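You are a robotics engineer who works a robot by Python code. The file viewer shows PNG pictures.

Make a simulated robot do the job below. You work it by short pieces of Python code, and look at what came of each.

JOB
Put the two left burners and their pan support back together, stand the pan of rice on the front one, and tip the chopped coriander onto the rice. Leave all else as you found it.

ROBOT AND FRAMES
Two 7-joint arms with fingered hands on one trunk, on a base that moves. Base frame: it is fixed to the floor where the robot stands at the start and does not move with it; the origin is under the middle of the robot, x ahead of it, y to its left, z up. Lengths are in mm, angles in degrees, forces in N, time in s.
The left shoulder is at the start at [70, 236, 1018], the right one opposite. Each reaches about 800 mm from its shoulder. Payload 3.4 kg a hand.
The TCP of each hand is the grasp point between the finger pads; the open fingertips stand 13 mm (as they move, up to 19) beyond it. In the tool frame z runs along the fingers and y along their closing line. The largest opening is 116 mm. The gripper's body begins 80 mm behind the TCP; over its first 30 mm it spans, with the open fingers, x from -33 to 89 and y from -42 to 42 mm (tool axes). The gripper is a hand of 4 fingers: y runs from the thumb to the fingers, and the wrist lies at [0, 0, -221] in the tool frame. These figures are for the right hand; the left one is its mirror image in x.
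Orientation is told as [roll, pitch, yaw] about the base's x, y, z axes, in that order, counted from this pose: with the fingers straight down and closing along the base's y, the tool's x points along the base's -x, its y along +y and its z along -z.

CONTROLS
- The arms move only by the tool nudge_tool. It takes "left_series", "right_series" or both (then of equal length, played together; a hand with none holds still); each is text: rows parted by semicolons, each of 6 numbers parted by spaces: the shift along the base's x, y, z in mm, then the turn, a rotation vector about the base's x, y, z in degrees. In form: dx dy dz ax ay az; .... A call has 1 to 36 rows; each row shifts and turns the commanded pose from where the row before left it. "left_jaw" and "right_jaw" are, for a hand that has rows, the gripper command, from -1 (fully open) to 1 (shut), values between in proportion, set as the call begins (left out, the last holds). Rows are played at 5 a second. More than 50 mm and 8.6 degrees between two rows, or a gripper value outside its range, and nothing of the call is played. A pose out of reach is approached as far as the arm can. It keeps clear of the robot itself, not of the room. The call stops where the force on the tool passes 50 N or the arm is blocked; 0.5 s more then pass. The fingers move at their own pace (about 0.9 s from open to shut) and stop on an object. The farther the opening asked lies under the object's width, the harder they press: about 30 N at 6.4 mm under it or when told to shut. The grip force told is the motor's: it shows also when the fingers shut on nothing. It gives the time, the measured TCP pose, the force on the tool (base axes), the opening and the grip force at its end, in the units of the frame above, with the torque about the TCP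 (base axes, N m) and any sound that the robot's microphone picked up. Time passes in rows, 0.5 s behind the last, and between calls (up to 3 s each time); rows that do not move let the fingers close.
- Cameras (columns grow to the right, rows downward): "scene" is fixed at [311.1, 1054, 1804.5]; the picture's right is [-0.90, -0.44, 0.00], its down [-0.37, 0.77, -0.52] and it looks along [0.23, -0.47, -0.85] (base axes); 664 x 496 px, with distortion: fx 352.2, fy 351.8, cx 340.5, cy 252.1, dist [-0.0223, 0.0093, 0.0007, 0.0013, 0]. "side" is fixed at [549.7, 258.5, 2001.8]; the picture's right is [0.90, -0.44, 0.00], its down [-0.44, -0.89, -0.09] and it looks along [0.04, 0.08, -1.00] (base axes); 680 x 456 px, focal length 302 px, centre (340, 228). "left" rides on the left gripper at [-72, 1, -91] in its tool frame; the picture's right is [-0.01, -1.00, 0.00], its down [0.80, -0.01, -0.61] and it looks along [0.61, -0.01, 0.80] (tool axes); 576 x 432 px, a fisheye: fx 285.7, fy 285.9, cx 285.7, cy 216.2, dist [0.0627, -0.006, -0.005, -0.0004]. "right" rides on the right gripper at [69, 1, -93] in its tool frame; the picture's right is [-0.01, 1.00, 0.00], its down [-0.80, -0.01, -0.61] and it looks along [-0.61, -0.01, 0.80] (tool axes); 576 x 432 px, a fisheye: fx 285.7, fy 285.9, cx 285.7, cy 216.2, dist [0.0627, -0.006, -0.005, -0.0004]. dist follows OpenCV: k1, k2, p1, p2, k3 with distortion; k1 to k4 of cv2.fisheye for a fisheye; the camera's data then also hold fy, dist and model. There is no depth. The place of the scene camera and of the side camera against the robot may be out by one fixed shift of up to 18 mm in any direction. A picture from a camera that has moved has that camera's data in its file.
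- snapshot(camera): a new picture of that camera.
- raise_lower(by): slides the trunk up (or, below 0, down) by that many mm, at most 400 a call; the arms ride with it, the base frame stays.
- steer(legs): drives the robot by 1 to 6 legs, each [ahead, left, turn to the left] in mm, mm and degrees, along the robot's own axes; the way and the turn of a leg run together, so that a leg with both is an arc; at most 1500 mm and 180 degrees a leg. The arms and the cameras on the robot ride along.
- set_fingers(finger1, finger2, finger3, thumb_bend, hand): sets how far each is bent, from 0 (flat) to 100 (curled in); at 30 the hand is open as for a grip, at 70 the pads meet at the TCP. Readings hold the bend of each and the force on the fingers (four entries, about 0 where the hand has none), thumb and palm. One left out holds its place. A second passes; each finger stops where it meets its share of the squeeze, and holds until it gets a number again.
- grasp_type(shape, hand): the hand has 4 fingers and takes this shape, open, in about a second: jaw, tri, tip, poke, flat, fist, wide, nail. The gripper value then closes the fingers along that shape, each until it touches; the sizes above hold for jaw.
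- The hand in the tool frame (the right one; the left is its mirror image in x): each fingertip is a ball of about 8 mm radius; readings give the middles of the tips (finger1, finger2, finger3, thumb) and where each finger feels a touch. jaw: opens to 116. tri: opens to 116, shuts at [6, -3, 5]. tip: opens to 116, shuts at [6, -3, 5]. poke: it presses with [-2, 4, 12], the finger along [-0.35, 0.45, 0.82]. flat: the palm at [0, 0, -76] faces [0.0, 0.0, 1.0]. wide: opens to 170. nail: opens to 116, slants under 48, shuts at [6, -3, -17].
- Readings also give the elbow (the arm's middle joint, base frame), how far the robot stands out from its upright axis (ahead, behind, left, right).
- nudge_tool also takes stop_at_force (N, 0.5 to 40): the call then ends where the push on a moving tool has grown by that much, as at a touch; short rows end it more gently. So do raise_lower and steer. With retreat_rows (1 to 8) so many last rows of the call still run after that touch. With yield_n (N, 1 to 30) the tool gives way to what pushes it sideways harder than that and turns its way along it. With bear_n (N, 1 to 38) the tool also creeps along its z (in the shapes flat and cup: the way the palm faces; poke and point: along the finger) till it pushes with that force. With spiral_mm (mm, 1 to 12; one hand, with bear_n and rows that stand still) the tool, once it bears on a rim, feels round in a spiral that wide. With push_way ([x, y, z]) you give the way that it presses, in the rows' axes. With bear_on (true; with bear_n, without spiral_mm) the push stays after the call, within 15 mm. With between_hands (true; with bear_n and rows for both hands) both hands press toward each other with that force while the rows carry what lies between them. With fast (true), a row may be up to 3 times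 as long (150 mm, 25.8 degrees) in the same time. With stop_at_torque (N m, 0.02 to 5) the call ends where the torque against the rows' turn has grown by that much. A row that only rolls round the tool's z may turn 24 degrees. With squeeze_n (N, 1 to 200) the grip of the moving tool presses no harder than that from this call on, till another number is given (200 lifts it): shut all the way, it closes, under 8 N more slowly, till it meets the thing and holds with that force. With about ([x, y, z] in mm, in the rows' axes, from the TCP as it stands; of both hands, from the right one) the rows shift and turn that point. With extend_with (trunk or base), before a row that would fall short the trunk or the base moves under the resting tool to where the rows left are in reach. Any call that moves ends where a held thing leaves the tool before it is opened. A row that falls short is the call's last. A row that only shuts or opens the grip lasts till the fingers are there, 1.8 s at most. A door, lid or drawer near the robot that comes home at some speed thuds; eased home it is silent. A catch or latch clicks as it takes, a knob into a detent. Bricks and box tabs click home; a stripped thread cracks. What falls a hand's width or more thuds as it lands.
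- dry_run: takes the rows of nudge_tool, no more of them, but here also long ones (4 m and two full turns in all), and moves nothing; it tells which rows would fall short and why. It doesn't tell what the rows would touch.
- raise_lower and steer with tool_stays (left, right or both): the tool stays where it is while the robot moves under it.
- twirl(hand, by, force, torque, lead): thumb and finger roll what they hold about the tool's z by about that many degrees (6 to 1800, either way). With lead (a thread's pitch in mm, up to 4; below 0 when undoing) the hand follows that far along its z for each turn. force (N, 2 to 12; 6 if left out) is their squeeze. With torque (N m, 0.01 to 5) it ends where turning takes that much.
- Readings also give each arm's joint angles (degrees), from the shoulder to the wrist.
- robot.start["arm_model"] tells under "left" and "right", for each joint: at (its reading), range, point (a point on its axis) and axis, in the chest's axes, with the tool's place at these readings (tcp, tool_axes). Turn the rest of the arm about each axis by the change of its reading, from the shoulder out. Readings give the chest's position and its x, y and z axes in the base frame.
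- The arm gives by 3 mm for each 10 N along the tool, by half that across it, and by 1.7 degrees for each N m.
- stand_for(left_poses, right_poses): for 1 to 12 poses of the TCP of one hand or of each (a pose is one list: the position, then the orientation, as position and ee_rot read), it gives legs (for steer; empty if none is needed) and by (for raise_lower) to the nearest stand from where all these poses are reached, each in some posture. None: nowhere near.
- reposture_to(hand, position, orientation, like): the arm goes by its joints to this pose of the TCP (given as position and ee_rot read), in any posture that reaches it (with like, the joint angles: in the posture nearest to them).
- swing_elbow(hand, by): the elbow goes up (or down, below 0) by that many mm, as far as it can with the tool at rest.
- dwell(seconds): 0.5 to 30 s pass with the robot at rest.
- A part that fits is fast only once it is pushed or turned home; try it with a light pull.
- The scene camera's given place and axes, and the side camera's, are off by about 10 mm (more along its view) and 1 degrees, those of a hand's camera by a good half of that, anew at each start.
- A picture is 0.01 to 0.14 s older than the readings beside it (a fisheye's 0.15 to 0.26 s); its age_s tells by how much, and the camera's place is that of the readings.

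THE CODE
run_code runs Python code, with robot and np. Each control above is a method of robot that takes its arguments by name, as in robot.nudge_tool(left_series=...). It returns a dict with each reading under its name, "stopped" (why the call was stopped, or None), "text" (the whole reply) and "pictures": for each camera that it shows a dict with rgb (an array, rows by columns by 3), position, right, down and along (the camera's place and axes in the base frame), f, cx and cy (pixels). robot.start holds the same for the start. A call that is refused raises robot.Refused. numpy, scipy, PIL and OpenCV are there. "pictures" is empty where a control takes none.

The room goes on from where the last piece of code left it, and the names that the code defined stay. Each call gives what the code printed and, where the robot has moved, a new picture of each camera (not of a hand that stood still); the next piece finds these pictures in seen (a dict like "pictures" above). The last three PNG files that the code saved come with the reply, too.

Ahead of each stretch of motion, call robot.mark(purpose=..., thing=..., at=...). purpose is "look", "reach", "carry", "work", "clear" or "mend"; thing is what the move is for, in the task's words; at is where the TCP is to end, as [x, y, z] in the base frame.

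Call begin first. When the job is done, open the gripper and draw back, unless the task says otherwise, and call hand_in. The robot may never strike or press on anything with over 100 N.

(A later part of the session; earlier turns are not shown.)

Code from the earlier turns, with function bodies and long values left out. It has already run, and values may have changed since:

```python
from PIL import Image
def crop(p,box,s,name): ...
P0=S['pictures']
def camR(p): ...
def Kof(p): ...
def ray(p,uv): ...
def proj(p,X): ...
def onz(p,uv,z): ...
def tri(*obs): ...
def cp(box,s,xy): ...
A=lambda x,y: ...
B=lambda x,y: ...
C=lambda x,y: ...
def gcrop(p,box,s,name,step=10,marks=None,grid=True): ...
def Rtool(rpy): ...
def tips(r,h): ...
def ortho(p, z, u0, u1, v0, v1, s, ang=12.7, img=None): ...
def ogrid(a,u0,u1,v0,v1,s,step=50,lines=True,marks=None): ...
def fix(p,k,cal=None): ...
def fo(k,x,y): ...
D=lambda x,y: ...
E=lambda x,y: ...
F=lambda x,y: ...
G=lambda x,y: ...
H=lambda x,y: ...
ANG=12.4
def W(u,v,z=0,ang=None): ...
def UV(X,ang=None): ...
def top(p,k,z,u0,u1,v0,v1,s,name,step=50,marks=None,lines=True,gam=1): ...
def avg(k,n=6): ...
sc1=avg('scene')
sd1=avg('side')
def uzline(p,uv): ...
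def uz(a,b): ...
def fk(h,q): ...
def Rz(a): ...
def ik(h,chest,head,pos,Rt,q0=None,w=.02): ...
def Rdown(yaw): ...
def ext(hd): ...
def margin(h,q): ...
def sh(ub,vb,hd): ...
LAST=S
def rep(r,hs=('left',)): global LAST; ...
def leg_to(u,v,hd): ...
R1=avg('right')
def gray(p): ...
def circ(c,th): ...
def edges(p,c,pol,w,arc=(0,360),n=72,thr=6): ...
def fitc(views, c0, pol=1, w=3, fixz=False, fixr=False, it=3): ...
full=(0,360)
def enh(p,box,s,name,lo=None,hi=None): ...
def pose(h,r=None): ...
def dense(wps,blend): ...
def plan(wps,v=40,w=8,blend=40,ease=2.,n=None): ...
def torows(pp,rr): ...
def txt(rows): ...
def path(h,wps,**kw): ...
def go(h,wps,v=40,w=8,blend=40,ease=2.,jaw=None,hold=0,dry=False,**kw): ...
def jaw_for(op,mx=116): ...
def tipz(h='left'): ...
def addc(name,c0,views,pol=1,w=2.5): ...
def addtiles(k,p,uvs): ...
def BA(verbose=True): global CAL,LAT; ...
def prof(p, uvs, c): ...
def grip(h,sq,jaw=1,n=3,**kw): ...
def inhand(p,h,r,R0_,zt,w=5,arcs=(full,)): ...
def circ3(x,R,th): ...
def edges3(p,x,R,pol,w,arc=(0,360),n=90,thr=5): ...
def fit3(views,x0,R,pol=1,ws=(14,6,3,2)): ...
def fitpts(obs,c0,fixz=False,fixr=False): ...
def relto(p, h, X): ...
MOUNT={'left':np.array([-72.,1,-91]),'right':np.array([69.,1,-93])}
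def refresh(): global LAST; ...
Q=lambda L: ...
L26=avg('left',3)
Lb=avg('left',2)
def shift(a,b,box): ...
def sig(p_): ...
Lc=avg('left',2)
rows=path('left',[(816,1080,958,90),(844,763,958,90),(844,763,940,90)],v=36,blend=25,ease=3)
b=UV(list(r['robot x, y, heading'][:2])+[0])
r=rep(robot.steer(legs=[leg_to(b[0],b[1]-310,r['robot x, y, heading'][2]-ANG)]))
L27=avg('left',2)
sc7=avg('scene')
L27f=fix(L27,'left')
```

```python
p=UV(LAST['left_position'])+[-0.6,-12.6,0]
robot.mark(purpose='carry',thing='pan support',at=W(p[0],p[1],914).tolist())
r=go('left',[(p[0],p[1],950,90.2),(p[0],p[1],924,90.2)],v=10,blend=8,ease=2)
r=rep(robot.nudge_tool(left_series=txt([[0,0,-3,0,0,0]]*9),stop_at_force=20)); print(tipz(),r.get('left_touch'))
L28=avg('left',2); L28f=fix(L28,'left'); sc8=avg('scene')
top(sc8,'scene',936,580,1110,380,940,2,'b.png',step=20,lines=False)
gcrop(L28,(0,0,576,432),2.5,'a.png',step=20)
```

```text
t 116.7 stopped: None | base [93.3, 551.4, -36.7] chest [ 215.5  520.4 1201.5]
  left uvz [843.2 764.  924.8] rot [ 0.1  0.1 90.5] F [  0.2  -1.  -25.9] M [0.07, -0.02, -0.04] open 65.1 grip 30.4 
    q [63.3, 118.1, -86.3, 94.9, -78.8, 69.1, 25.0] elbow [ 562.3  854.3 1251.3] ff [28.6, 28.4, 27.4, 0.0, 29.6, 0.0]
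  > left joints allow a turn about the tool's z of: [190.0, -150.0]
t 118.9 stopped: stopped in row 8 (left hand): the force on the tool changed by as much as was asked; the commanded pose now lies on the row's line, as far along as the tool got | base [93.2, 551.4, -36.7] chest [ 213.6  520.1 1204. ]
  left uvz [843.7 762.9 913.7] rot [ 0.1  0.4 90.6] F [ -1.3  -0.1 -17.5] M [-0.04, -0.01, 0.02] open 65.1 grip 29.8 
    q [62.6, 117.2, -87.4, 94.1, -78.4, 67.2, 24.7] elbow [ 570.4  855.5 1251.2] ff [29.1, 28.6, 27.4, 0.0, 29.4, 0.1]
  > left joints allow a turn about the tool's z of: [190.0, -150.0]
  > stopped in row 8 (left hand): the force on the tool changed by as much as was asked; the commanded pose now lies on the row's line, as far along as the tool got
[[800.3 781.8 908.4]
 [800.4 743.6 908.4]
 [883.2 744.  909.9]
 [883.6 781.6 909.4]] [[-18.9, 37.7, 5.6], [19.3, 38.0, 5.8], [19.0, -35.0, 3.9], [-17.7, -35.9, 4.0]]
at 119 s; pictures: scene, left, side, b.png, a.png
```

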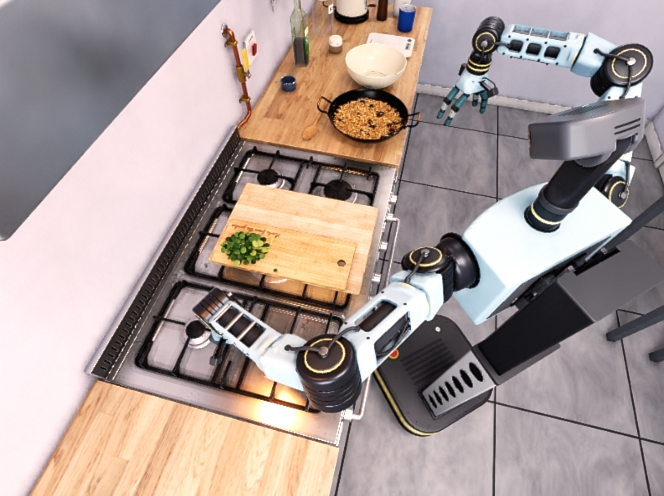

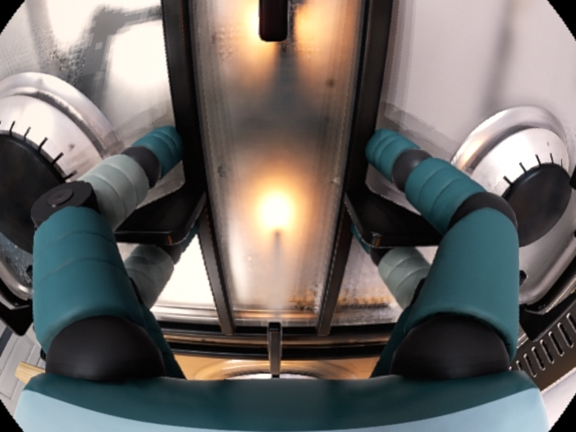

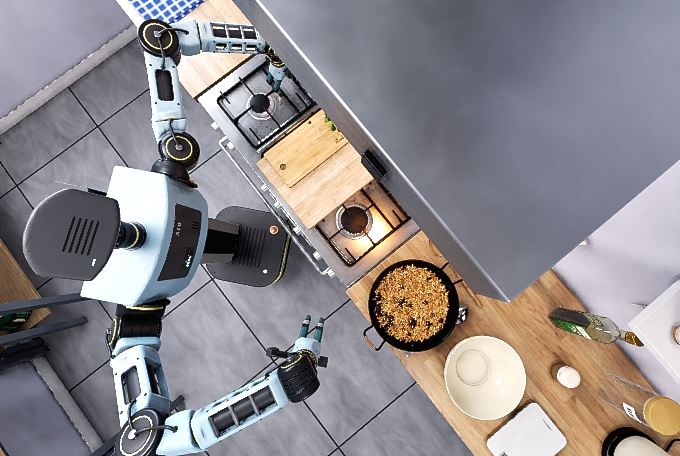

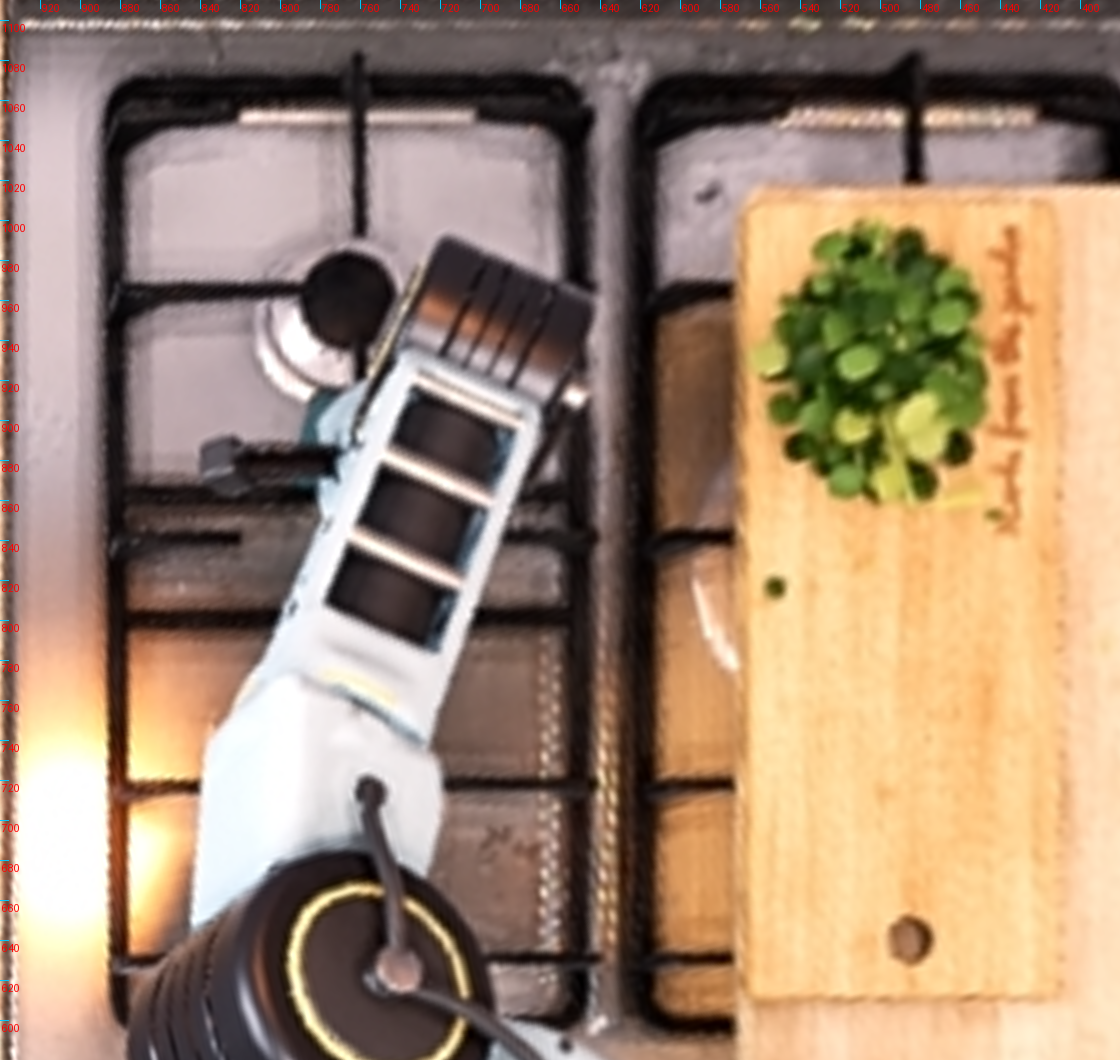

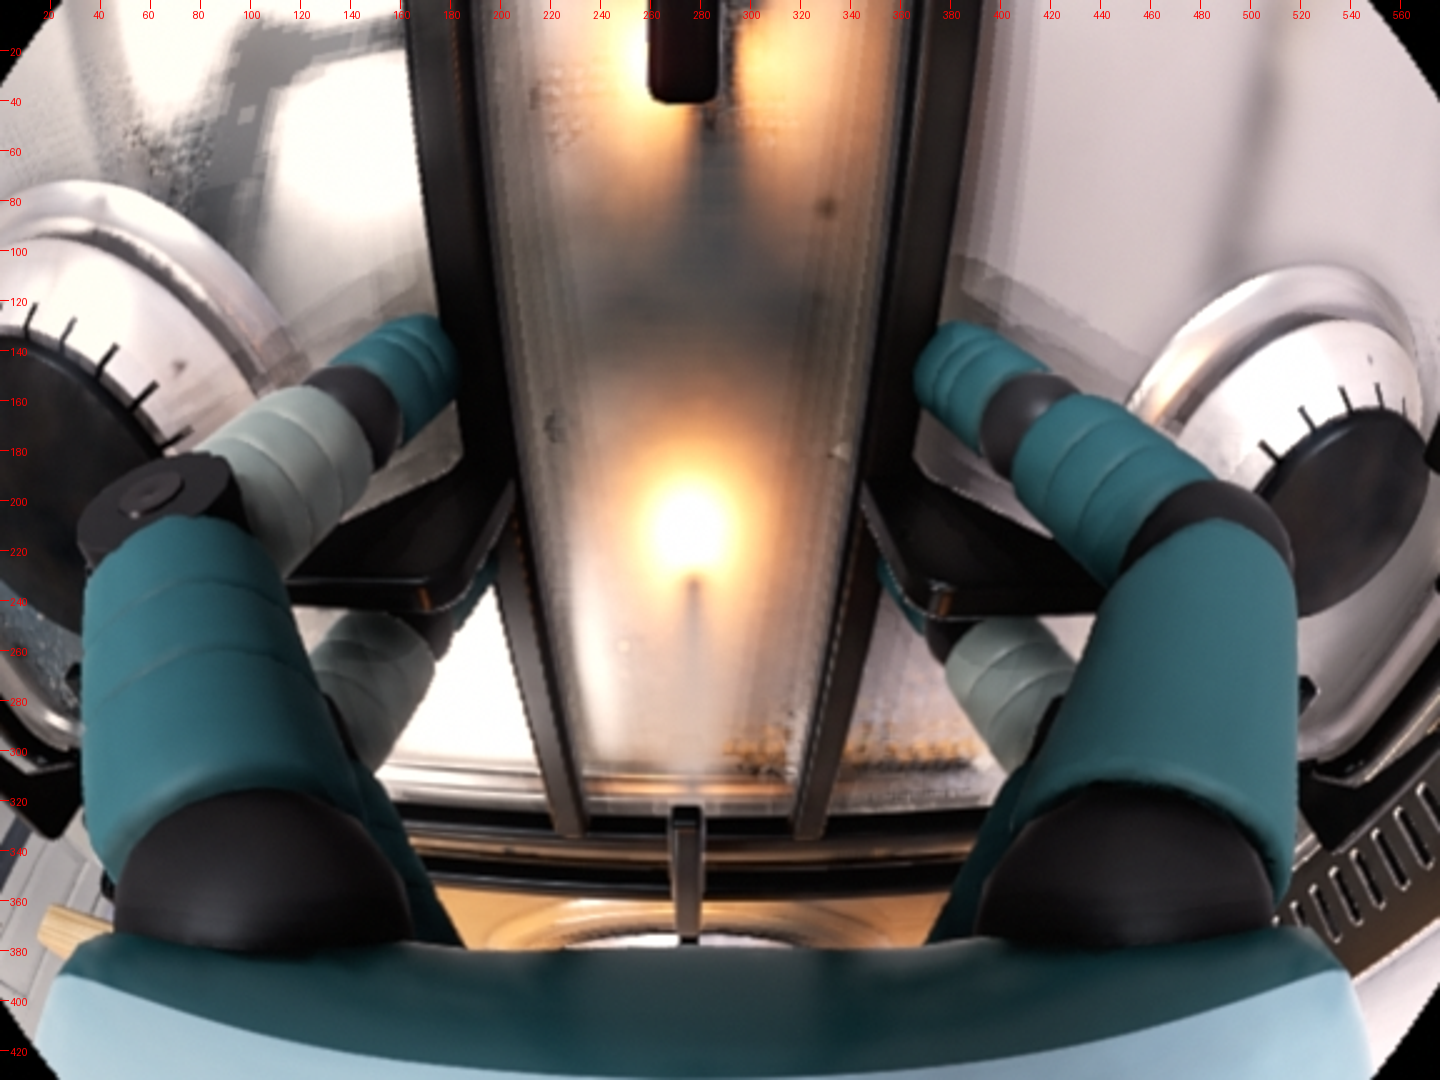

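```python
r=rep(robot.nudge_tool(left_series='0 0 -2.5 0 0 0; 0 0 -2 0 0 0'))
robot.mark(purpose='clear',thing='pan support',at=W(843.7,762.9,913).tolist())
r=rep(robot.nudge_tool(left_series='0 0 0 0 0 0',left_jaw=jaw_for(88)))
R2=avg('right',4)
gcrop(sd1,(355,250,470,360),10,'a.png'); gcrop(sc1,(305,80,430,150),10,'b.png'); gcrop(R2,(250,220,430,360),7,'c.png')
```

```text
t 119.4 stopped: None | base [93.3, 551.4, -36.7] chest [ 213.2  519.9 1204.3]
  left uvz [843.6 762.8 913.4] rot [ 0.1  0.4 90.6] F [  2.5   2.2 -10.4] M [-0.01, 0.06, -0.01] open 65.1 grip 30.0 
    q [62.5, 117.1, -87.5, 94.1, -78.4, 67.0, 24.7] elbow [ 570.4  855.5 1251.2] ff [28.3, 28.0, 28.1, 0.0, 30.4, 0.0]
  > left joints allow a turn about the tool's z of: [190.0, -150.0]
t 122.9 stopped: None | base [93.3, 551.4, -36.7] chest [ 211.2  518.3 1202.9]
  left uvz [843.8 763.9 914.6] rot [-0.1  0.2 90.1] F [-0.8  0.1  0. ] M [0.0, 0.02, -0.02] open 89.5 grip 0.1 
    q [62.3, 116.9, -87.4, 93.7, -78.2, 66.9, 24.0] elbow [ 569.6  854.7 1249.6] ff [0.1, 0.0, 0.0, 0.0, 0.1, 0.0]
  > left joints allow a turn about the tool's z of: [190.0, -150.0]
at 123 s; pictures: scene, left, side, a.png, b.png, c.png
```

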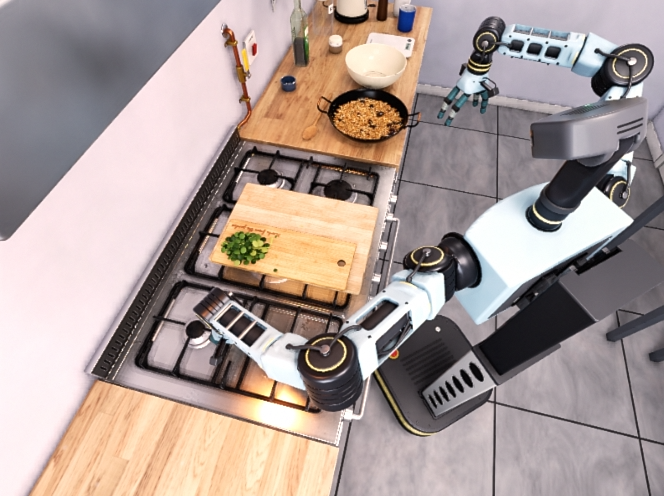

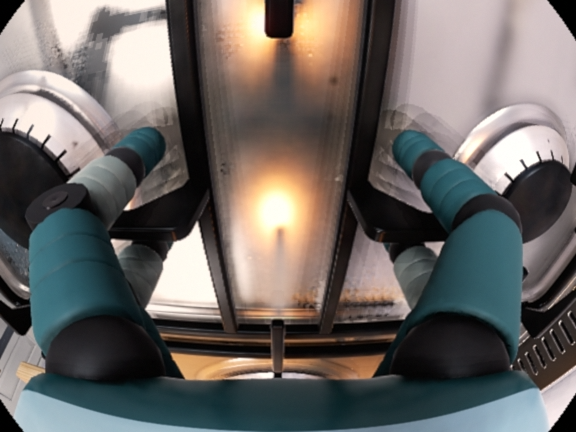

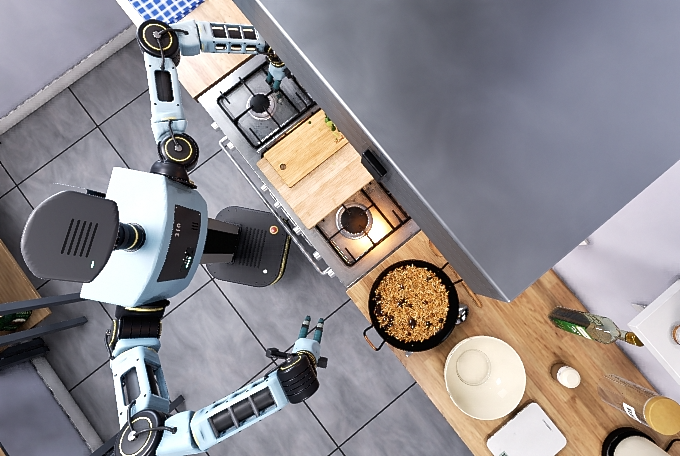

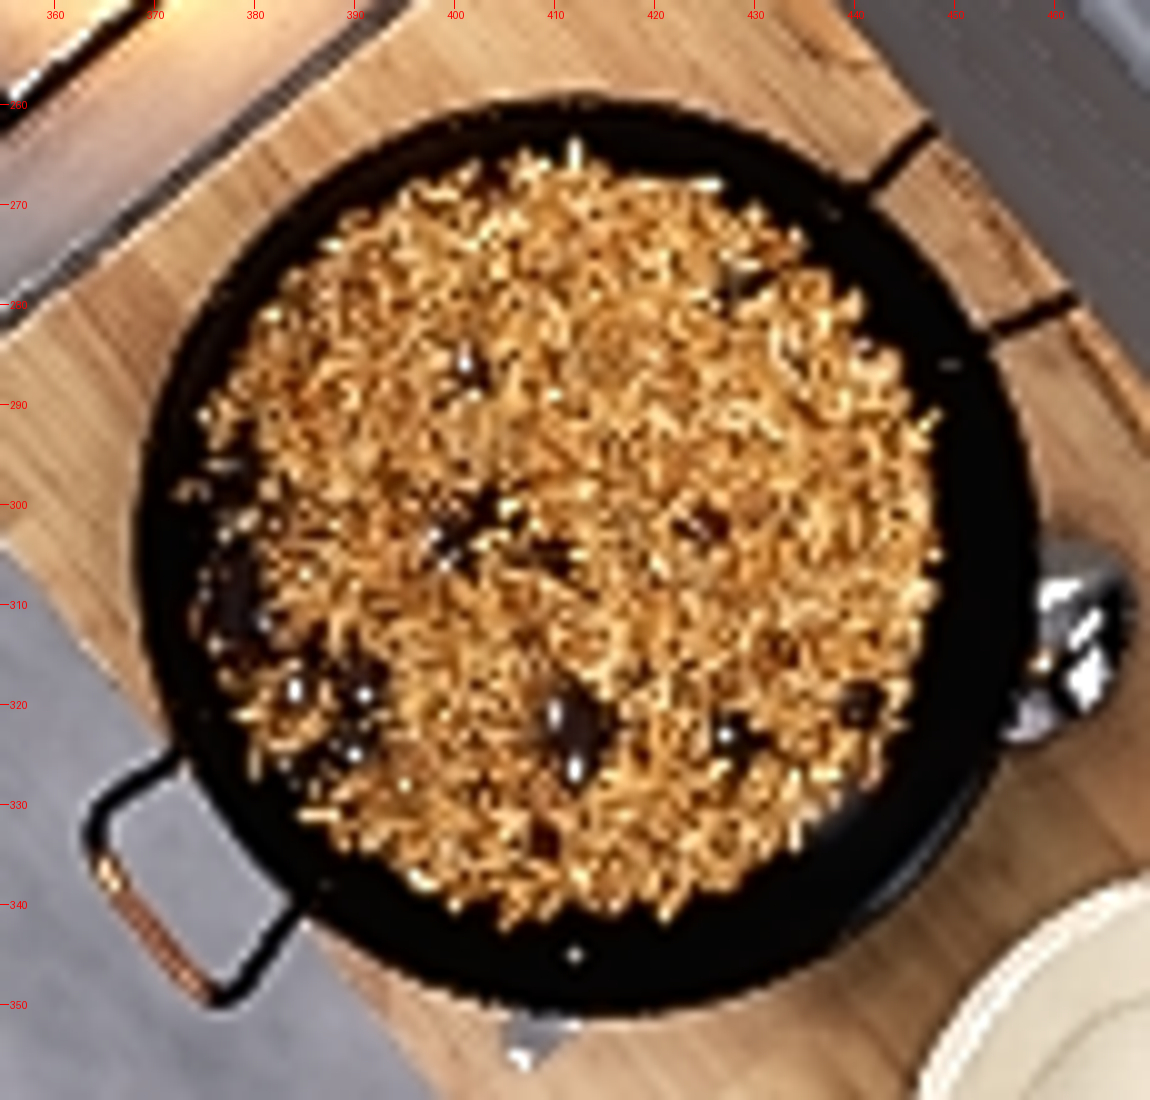

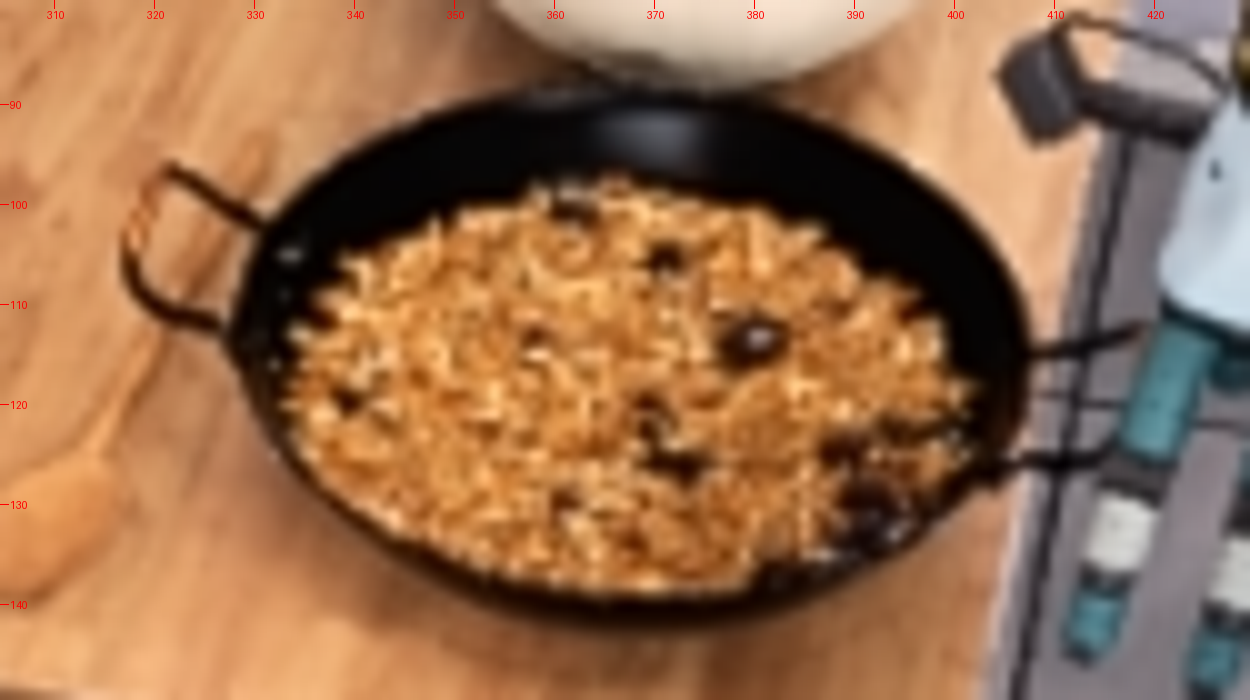

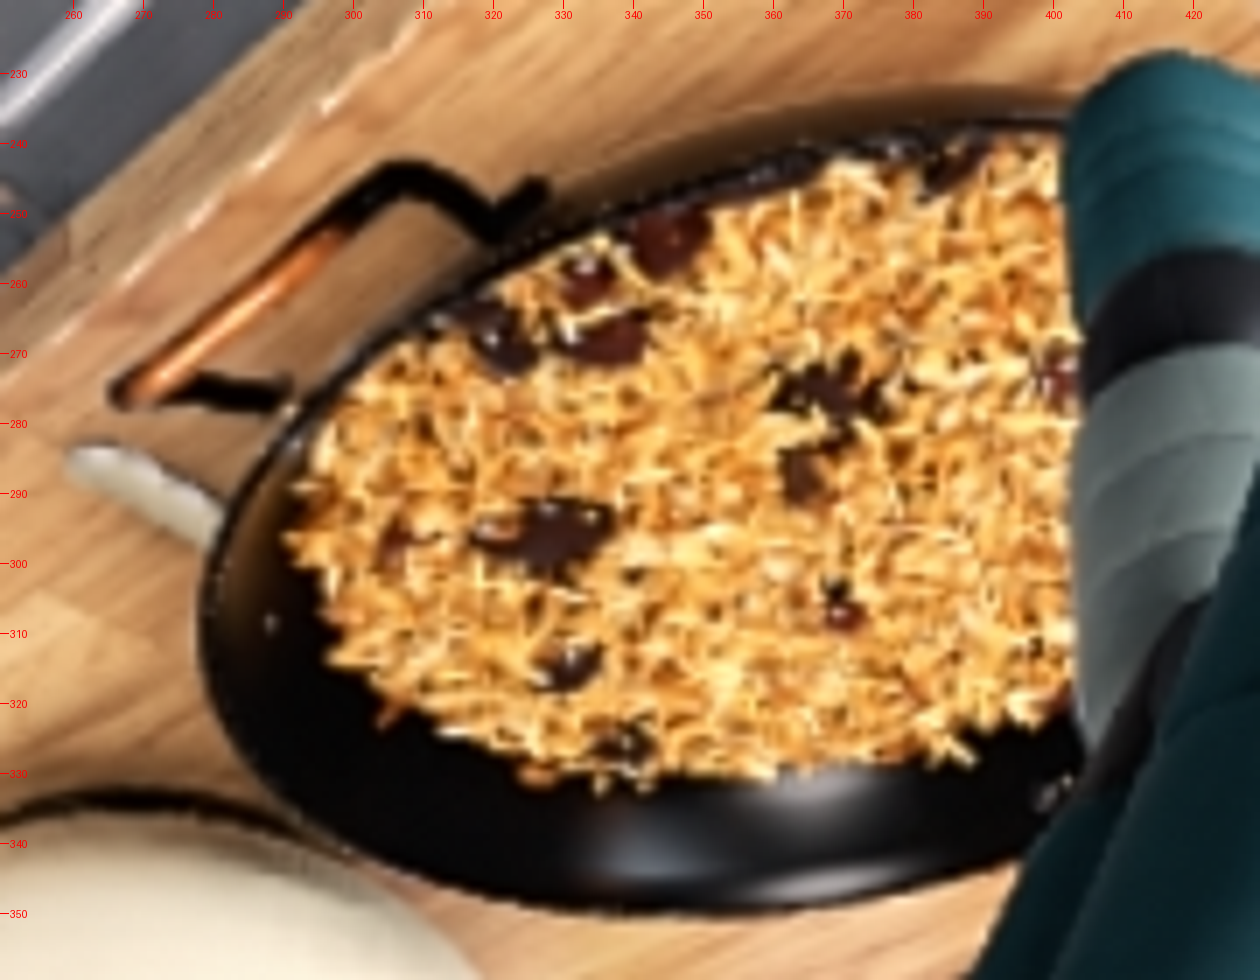

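```python
sc9=avg('scene'); rf0=fix(P0['right'],'right'); lf0=fix(P0['left'],'left'); R1f=fix(R1,'right'); R2f=fix(R2,'right'); sdf=fix(sd1,'side'); scf=fix(sc9,'scene')
rim=fitc([(sdf,full),(scf,(180,360)),(R2f,(230,350)),(R1f,(220,340)),(rf0,(230,330))],[692,-142,972,148],1,4); print(rim)
def line_uz(obs):
    A=[];b=[]
    for p,uv in obs:
        o,d=uzline(p,uv); n=np.array([-d[1],d[0]])/np.linalg.norm(d); A.append(n); b.append(n@o)
    A=np.array(A);b=np.array(b); x=np.linalg.lstsq(A,b,rcond=None)[0]; return x,A@x-b
print('near bar',line_uz([(sdf,cp((355,250),10,(155,935))),(R2f,cp((250,220),7,(240,310))),(R1f,cp((270,0),3.5,(180,850))),(rf0,cp((300,100),4,(660,140))),(lf0,cp((0,0),2.5,(1315,127)))]))
print('far bar',UV(onz(scf,cp((305,80),10,(143,205)),985)))
top(sd1,'side',985,470,900,-320,20,2.6,'a.png',step=20,lines=False)
top(sc9,'scene',985,470,930,-320,20,2.6,'b.png',step=20,lines=False)
a=ortho(lf0,985,480,560,-210,-80,6,ANG); b=ortho(rf0,985,480,560,-210,-80,6,ANG)
im=Image.new('RGB',(780,960)); im.paste(ogrid(a,480,560,-210,-80,6,10,False),(0,0)); im.paste(ogrid(b,480,560,-210,-80,6,10,False),(0,480)); im.save('c.png')
```

```text
(array([ 686.9, -137.2,  983. ,  147.5]), np.float64(0.42), [72, 65, 68, 61, 66])
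near bar (array([503.1, 996.5]), array([ 0.7, -0.3, -0. ,  0.3, -0.7]))
far bar [ 879.8 -154.6  985. ]
at 123 s; pictures: a.png, b.png, c.png
```

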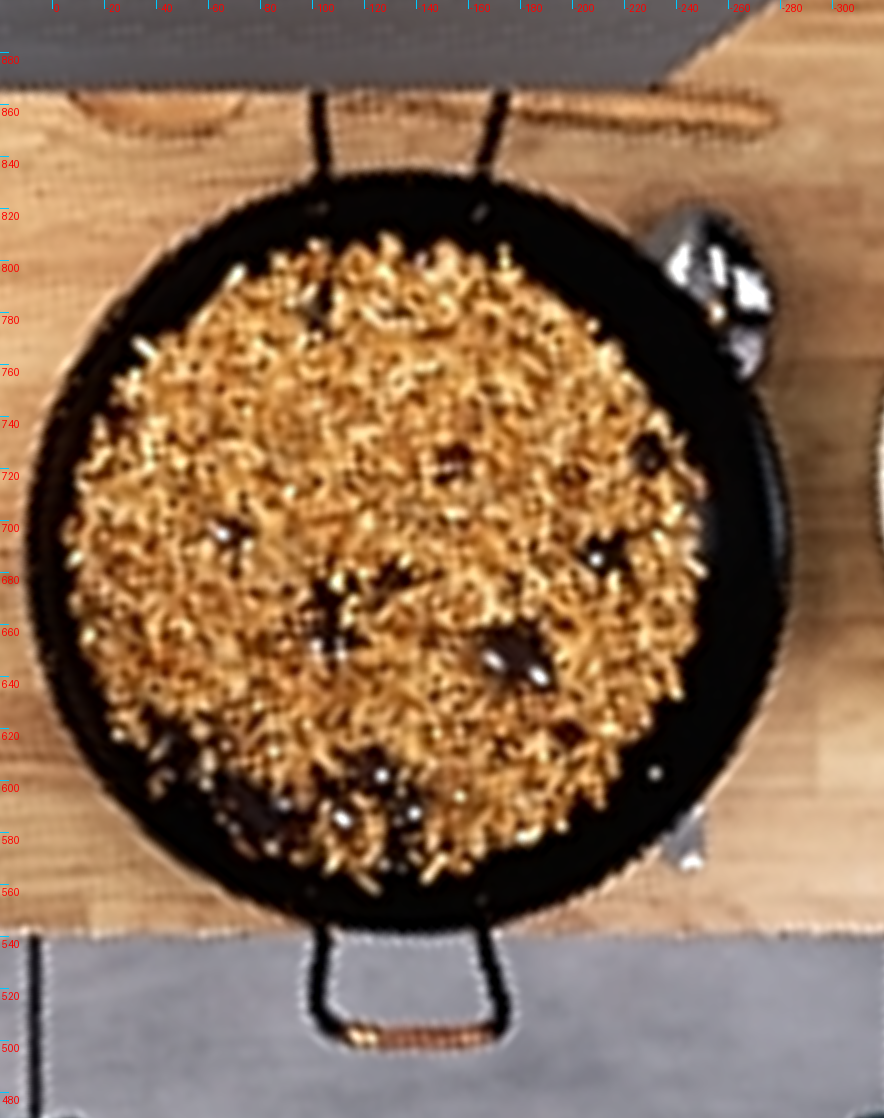

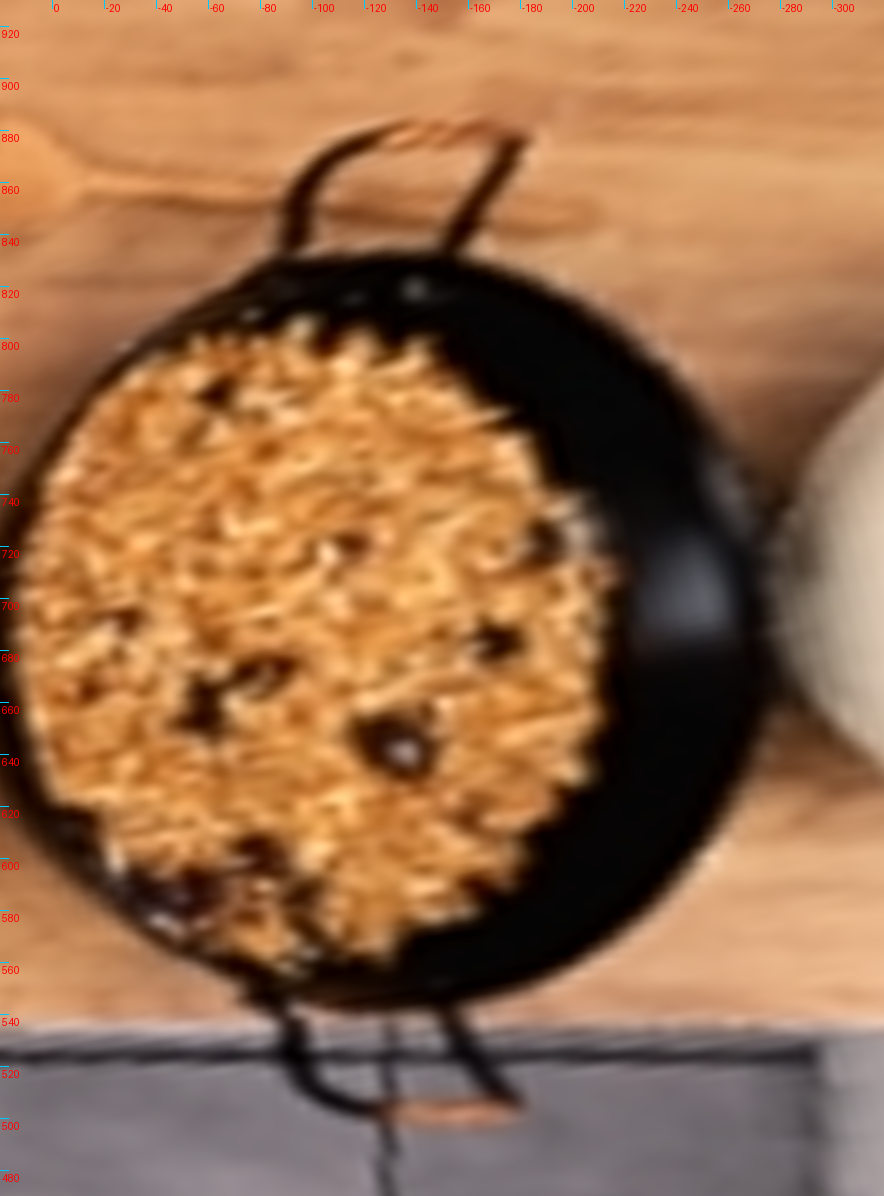

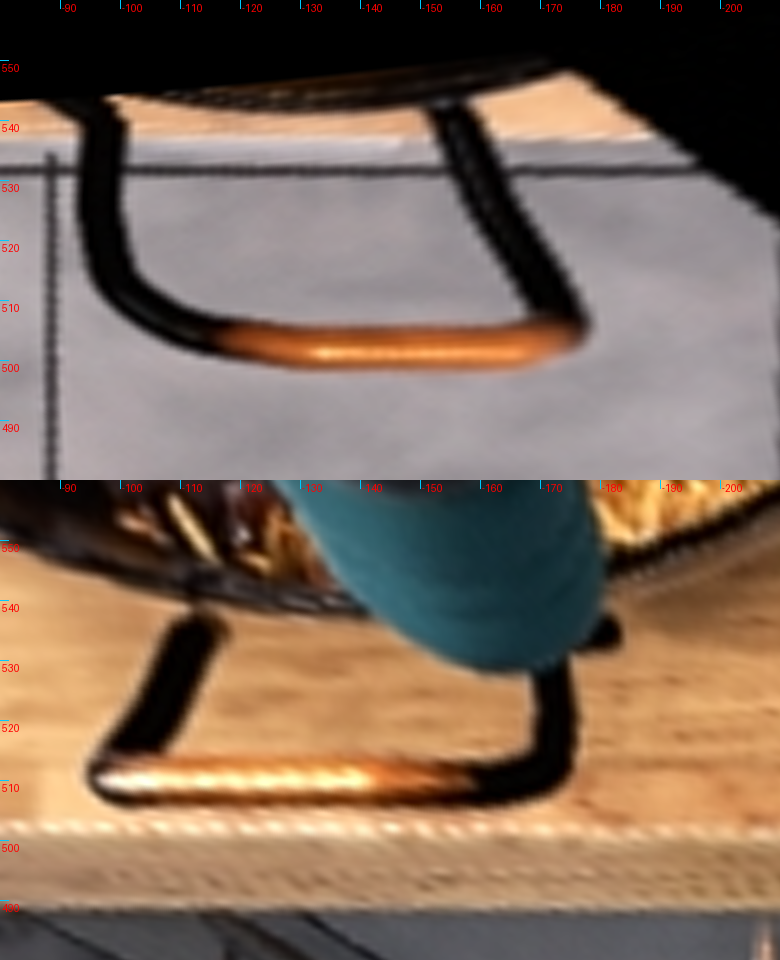

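```python
def rows2(wl,wr,v=40,w=8,blend=40,ease=2.):
    Ls={}
    for h,wps in (('left',wl),('right',wr)):
        p,R=pose(h); L=[(p,R)]
        for w_ in wps:
            Rn=L[-1][1] if len(w_)<4 or w_[3] is None else (Rdown(w_[3]) if np.isscalar(w_[3]) else w_[3]); L.append((W(*w_[:3]),Rn))
        Ls[h]=L
    n=max(len(plan(L,v,w,blend,ease)[0])-1 for L in Ls.values())
    return [torows(*plan(Ls[h],v,w,blend,ease,n=n)) for h in ('left','right')]
b=UV(list(LAST['robot x, y, heading'][:2])+[0]); print(b,LAST['robot x, y, heading'][2]-ANG)
for hd,ub,vb in [(-49,210,-40),(-49,210,20),(-49,210,70),(-60,212,100),(-40,208,0)]:
    print(hd,ub,vb)
    for h,t in [('left',(874,-137,1082)),('left',(905,-137,1020)),('right',(503,-137,992)),('right',(534,-137,1082))]:
        q,e,er,pts=ik(h,W(ub,vb,1203),ANG+hd,W(*t),Rdown(90),[70,80,-70,80,-90,85,50] if h=='left' else [110,20,-110,90,-70,85,20])
        print('   ',h,t,q.round(0),round(e,1),'elbow',(Rz(-hd)@(UV(pts[3])-[ub,vb,0])).round(0))
for vb in (-40,20,70):
    dv=b[1]-vb
    rl,rr=rows2([(843.8,763.9,1010,90),(876,-137+dv,1075,90)],[(505,-137+dv,1075,90)])
    print(vb,len(rl),robot.dry_run(left_series=txt(rl),right_series=txt(rr))['text'][:600])
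```

```text
[209.5 518.5   0. ] -49.1
-49 210 -40
    left (874, -137, 1082) [ 89.  62. -69.  74. -96. 109.  60.] 0.0 elbow [ 220.  465. 1210.]
    left (905, -137, 1020) [ 83.  60. -72.  66. -98. 100.  54.] 0.0 elbow [ 228.  459. 1194.]
    right (503, -137, 992) [ 111.  -16. -101.   92.  -70.   74.   54.] 0.0 elbow [ 308. -135. 1289.]
    right (534, -137, 1082) [119. -18. -93.  79. -60.  83.  46.] 0.0 elbow [ 287. -123. 1324.]
-49 210 20
    left (874, -137, 1082) [ 92.  50. -73.  63. -98. 107.  61.] 0.0 elbow [ 263.  429. 1218.]
    left (905, -137, 1020) [ 87.  48. -75.  53. -99.  99.  54.] 0.0 elbow [ 272.  419. 1199.]
    right (503, -137, 992) [ 110.   -7. -103.   96.  -71.   74.   48.] 0.0 elbow [ 322. -177. 1288.]
    right (534, -137, 1082) [117. -10. -96.  83. -62.  84.  40.] 0.0 elbow [ 303. -161. 1323.]
-49 210 70
    left (874, -137, 1082) [ 94.  39. -76.  49. -99. 105.  58.] 0.0 elbow [ 297.  385. 1228.]
    left (905, -137, 1020) [  90.   34.  -78.   35. -100.   97.   50.] 0.0 elbow [ 310.  365. 1209.]
    right (503, -137, 992) [ 109.    0. -104.   97.  -72.   74.   42.] 0.0 elbow [ 328. -210. 1286.]
    right (534, -137, 1082) [116.  -4. -98.  83. -63.  84.  35.] 0.0 elbow [ 312. -190. 1320.]
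-60 212 100
    left (874, -137, 1082) [ 91.  56. -72.  61. -99. 107.  64.] 0.0 elbow [ 244.  446. 1217.]
    left (905, -137, 1020) [  86.   53.  -74.   52. -100.   99.   57.] 0.0 elbow [ 253.  439. 1199.]
    right (503, -137, 992) [ 107.   -9. -103.   84.  -71.   77.   30.] 0.0 elbow [ 323. -164. 1274.]
    right (534, -137, 1082) [114. -15. -96.  70. -63.  87.  23.] 0.0 elbow [ 302. -138. 1307.]
-40 208 0
    left (874, -137, 1082) [ 94.  35. -76.  50. -98. 105.  55.] 0.0 elbow [ 306.  370. 1229.]
    left (905, -137, 1020) [  90.   30.  -78.   36. -100.   97.   46.] 0.0 elbow [ 319.  347. 1209.]
    right (503, -137, 992) [ 111.    0. -104.  103.  -71.   72.   57.] 0.0 elbow [ 324. -209. 1296.]
    right (534, -137, 1082) [119.  -2. -98.  91. -61.  82.  49.] 0.0 elbow [ 307. -197. 1332.]
-40 20 every row is in reach
left fingertips at the last pose, as now bent (base frame): [[710.0, 607.0, 1064.0], [718.0, 570.0, 1064.0], [820.0, 593.0, 1064.0], [811.0, 629.0, 1064.0]]
right fingertips at the last pose, as now bent (base frame): [[340.0, 488.0, 1071.0], [332.0, 525.0, 1071.0], [461.0, 553.0, 1071.0], [469.0, 516.0, 1071.0]]
20 20 every row is in reach
left fingertips at the last pose, as now bent (base frame): [[723.0, 548.0, 1063.0], [731.0, 511.0, 1063.0], [833.0, 534.0, 1063.0], [825.0, 570.0, 1063.0]]
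right fingertips at the last pose, as now bent (base frame): [[354.0, 430.0, 1071.0], [346.0, 467.0, 1071.0], [475.0, 495.0, 1071.0], [483.0, 458.0, 1071.0]]
70 20 every row is in reach
left fingertips at the last pose, as now bent (base frame): [[733.0, 500.0, 1064.0], [741.0, 463.0, 1064.0], [843.0, 485.0, 1064.0], [835.0, 521.0, 1064.0]]
right fingertips at the last pose, as now bent (base frame): [[365.0, 380.0, 1071.0], [357.0, 417.0, 1071.0], [486.0, 445.0, 1071.0], [494.0, 408.0, 1071.0]]
at 123 s; pictures: scene, side
```

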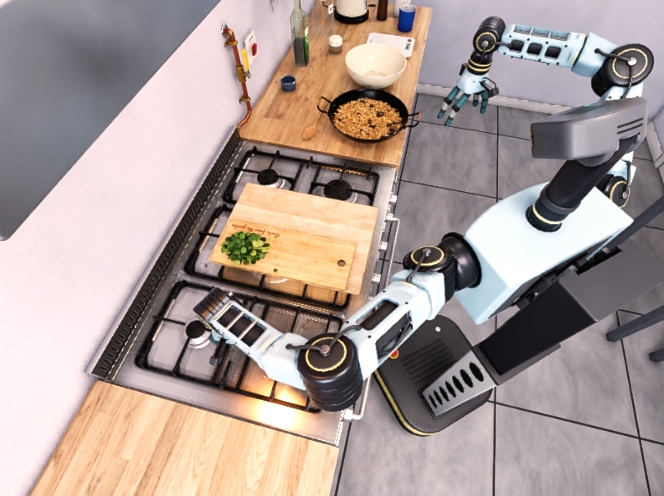

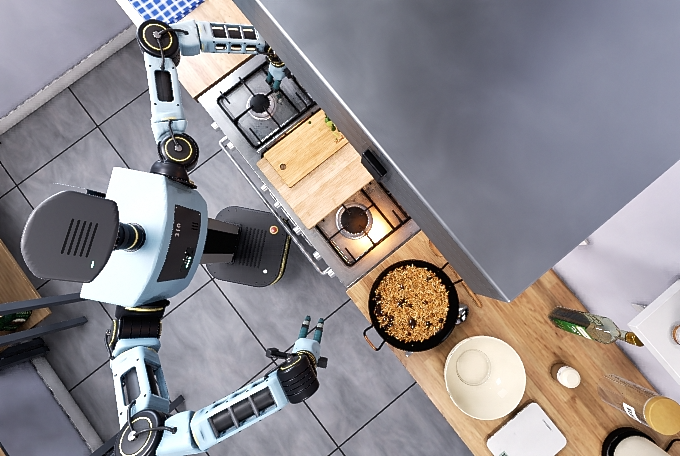

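```python
def go2(wl,wr,v=40,w=8,blend=40,ease=2.,lj=None,rj=None,**kw):
    rl,rr=rows2(wl,wr,v,w,blend,ease); a=dict(left_series=txt(rl),right_series=txt(rr))
    if lj is not None: a['left_jaw']=lj
    if rj is not None: a['right_jaw']=rj
    return rep(robot.nudge_tool(**a,**kw),('left','right'))
dv=b[1]-20
robot.mark(purpose='reach',thing='pan of rice',at=W(874,-137,992).tolist())
r=go2([(843.8,763.9,1020,90),(862,560,1060,90),(874,-137+dv,1060,90)],[(503,-137+dv,1060,90)],rj=jaw_for(27))
sc10=avg('scene'); sd10=avg('side')
r=rep(robot.steer(legs=[leg_to(209,20,-49.1)]),('left','right'))
L30=avg('left',3); R30=avg('right',3)
top(L30,'left',996.5,800,930,-220,-60,6,'a.png',step=10,lines=False); top(R30,'right',996.5,450,580,-220,-60,6,'b.png',step=10,lines=False)
```

```text
t 128.3 stopped: None | base [93.3, 551.4, -36.7] chest [ 212.3  518.  1202.6]
  left uvz [ 872.4  362.4 1054.2] rot [-0.2 -0.4 90. ] F [ 0.6 -0.1 -0.5] M [-0.04, 0.01, 0.0] open 89.5 grip 0.0 
    q [79.0, 50.3, -56.4, 67.4, -107.4, 110.2, 61.2] elbow [ 708.8  601.6 1180.9] ff [0.1, 0.1, 0.0, 0.1, 0.1, 0.1]
  right uvz [ 501.2  361.8 1060.7] rot [ 0.3  0.3 89.9] F [ 0.5 -0.   0.1] M [-0.03, -0.03, -0.02] open 27.9 grip 0.0 
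    q [116.7, -4.9, -96.0, 94.8, -64.0, 80.6, 46.8] elbow [ 268.8  162.8 1321.3] ff [0.0, 0.0, 0.0, 0.0, 0.0, 0.0]
  > left joints allow a turn about the tool's z of: [230.0, -110.0]
  > right joints allow a turn about the tool's z of: [140.0, -220.0]
t 132.0 stopped: None | base [194.0, 64.4, -36.9] chest [ 207.7   20.6 1202.9]
  left uvz [ 869.5 -135.9 1054.2] rot [-0.2 -0.3 90.1] F [ 0.9 -0.3 -0.4] M [-0.01, 0.01, 0.02] open 89.5 grip 0.0 
    q [79.1, 50.2, -56.4, 67.2, -107.5, 110.2, 61.1] elbow [ 702.6  103.5 1181.6] ff [0.0, 0.0, 0.0, 0.0, 0.0, 0.1]
  right uvz [ 497.8 -137.  1061.3] rot [ 0.  -0.2 90.1] F [ 0.1  0.3 -0.1] M [0.01, 0.01, 0.0] open 27.9 grip 0.1 
    q [116.5, -4.4, -95.9, 95.2, -64.1, 80.3, 46.8] elbow [ 266.3 -339.4 1319.9] ff [0.1, 0.0, 0.0, 0.0, 0.1, 0.1]
at 132 s; pictures: scene, right, left, side, a.png, b.png
```

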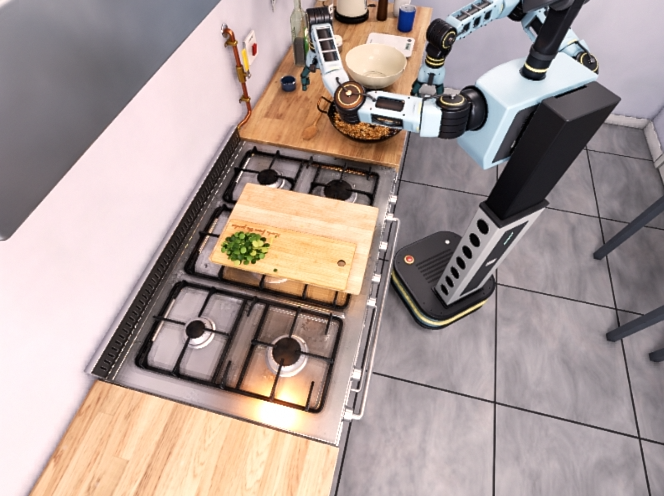

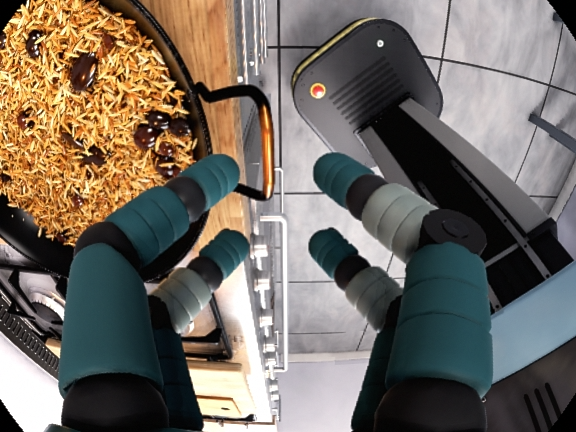

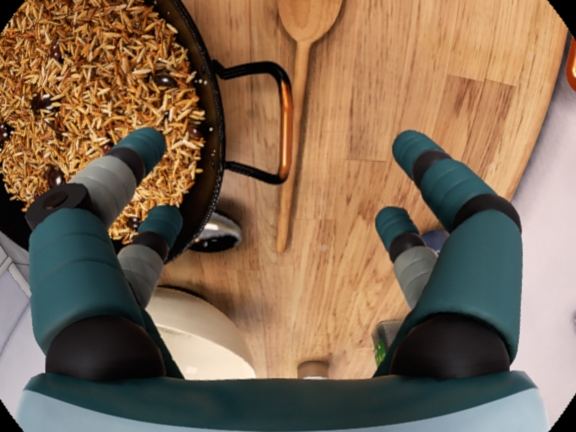

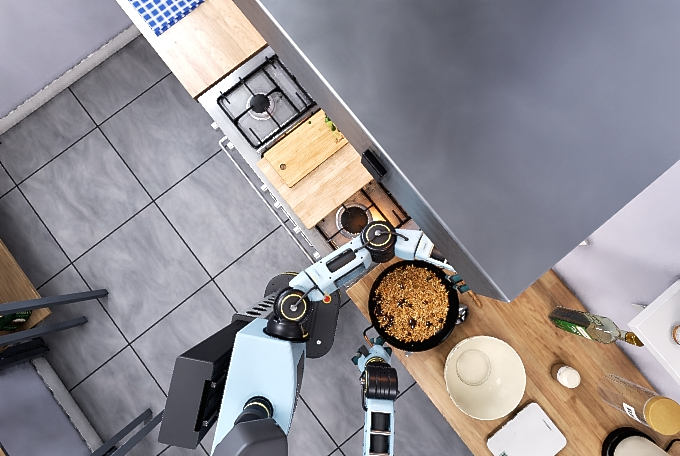

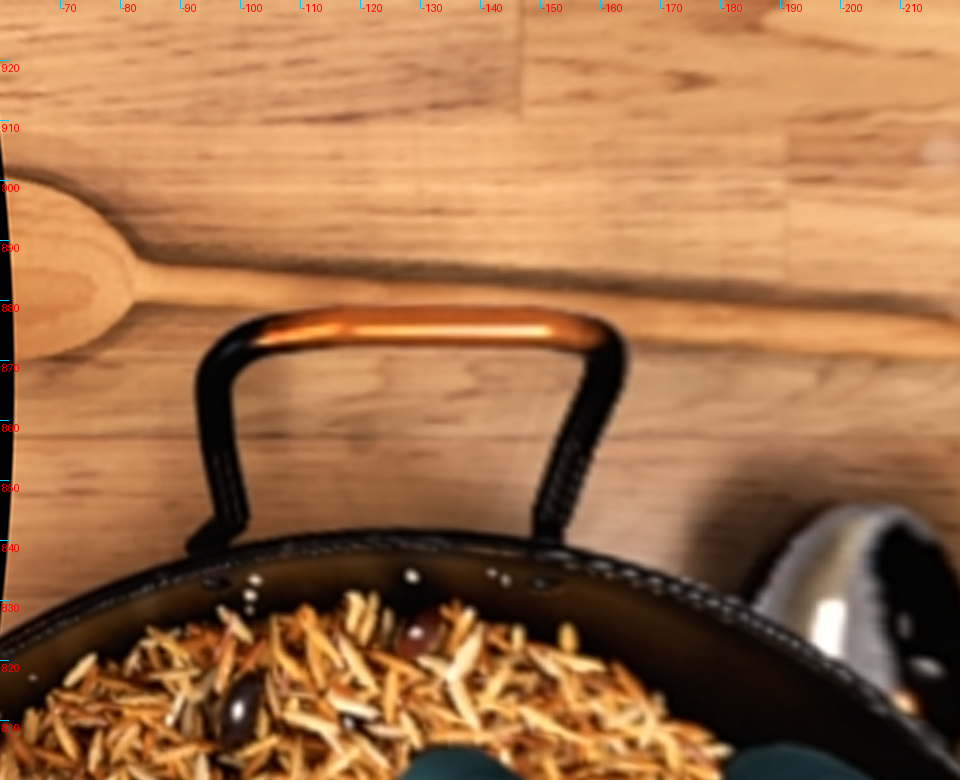

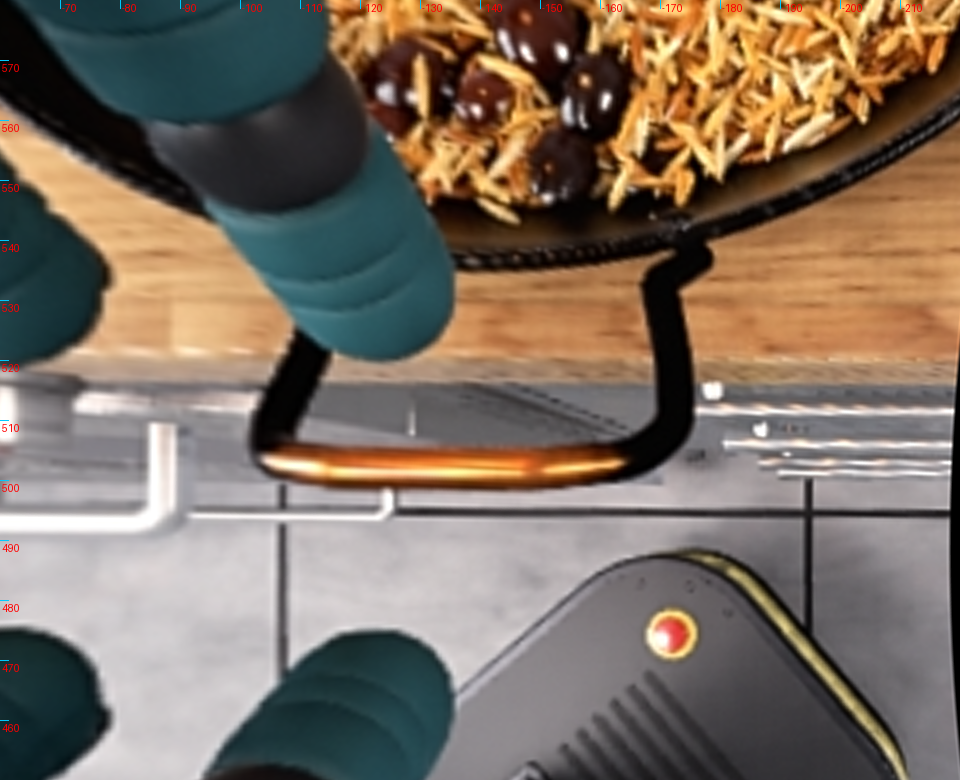

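```python
pl=UV(LAST['left_position'])+UV(relto(L30,'left',W(875.7,-130.7,1020))); pr=UV(LAST['right_position'])+UV(relto(R30,'right',W(502.3,-136.3,1020))); print(pl,pr)
r=go2([(pl[0],pl[1],1019,90)],[(pr[0],pr[1],1019,90)],v=14,lj=jaw_for(27))
L31=avg('left',3); R31=avg('right',3)
print(tipz('left'),tipz('right'))
top(L31,'left',996.5,810,930,-210,-60,6,'a.png',step=10,lines=False); top(R31,'right',996.5,450,570,-210,-60,6,'b.png',step=10,lines=False)
print(UV(fix(L30,'left')['position']),UV(fix(L31,'left')['position']),UV(fix(R30,'right')['position']),UV(fix(R31,'right')['position']))
```

```text
[ 874.2 -130.6 1021.2] [ 504.3 -137.  1020.4]
t 133.7 stopped: None | base [194.0, 64.3, -36.9] chest [ 207.8   20.1 1202.9]
  left uvz [ 874.7 -130.9 1019.9] rot [-0.1 -0.4 90.2] F [-0.3 -1.3  0.2] M [0.02, -0.0, 0.01] open 26.2 grip 0.1 
    q [74.9, 51.8, -56.9, 68.4, -107.4, 105.8, 60.7] elbow [ 703.4  113.6 1167.6] ff [0.0, 0.0, 0.0, 0.0, 0.0, 0.1]
  right uvz [ 503.9 -137.5 1018.4] rot [ 0.1 -0.2 90.1] F [-0.3  0.3  0.3] M [0.04, 0.0, -0.03] open 27.9 grip 0.0 
    q [113.0, -6.4, -100.3, 94.9, -67.7, 76.0, 47.3] elbow [ 277.  -337.3 1301.6] ff [0.1, 0.0, 0.1, 0.0, 0.0, 0.1]
  > left joints allow a turn about the tool's z of: [230.0, -110.0]
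  > right joints allow a turn about the tool's z of: [140.0, -220.0]
[[ 854.1 -111.8 1016.1]
 [ 854.9 -150.  1016.3]
 [ 894.7 -149.8 1016.1]
 [ 895.1 -112.6 1015.2]] [[ 482.4 -156.6 1014.4]
 [ 483.2 -118.1 1014.9]
 [ 524.5 -119.1 1014.1]
 [ 526.5 -156.5 1014.7]]
[ 871.8  -74.6 1146.1] [ 876.3  -70.6 1111.3] [ 492.2 -206.2 1149.4] [ 501.1 -208.2 1106.9]
at 134 s; pictures: scene, right, left, side, a.png, b.png
```

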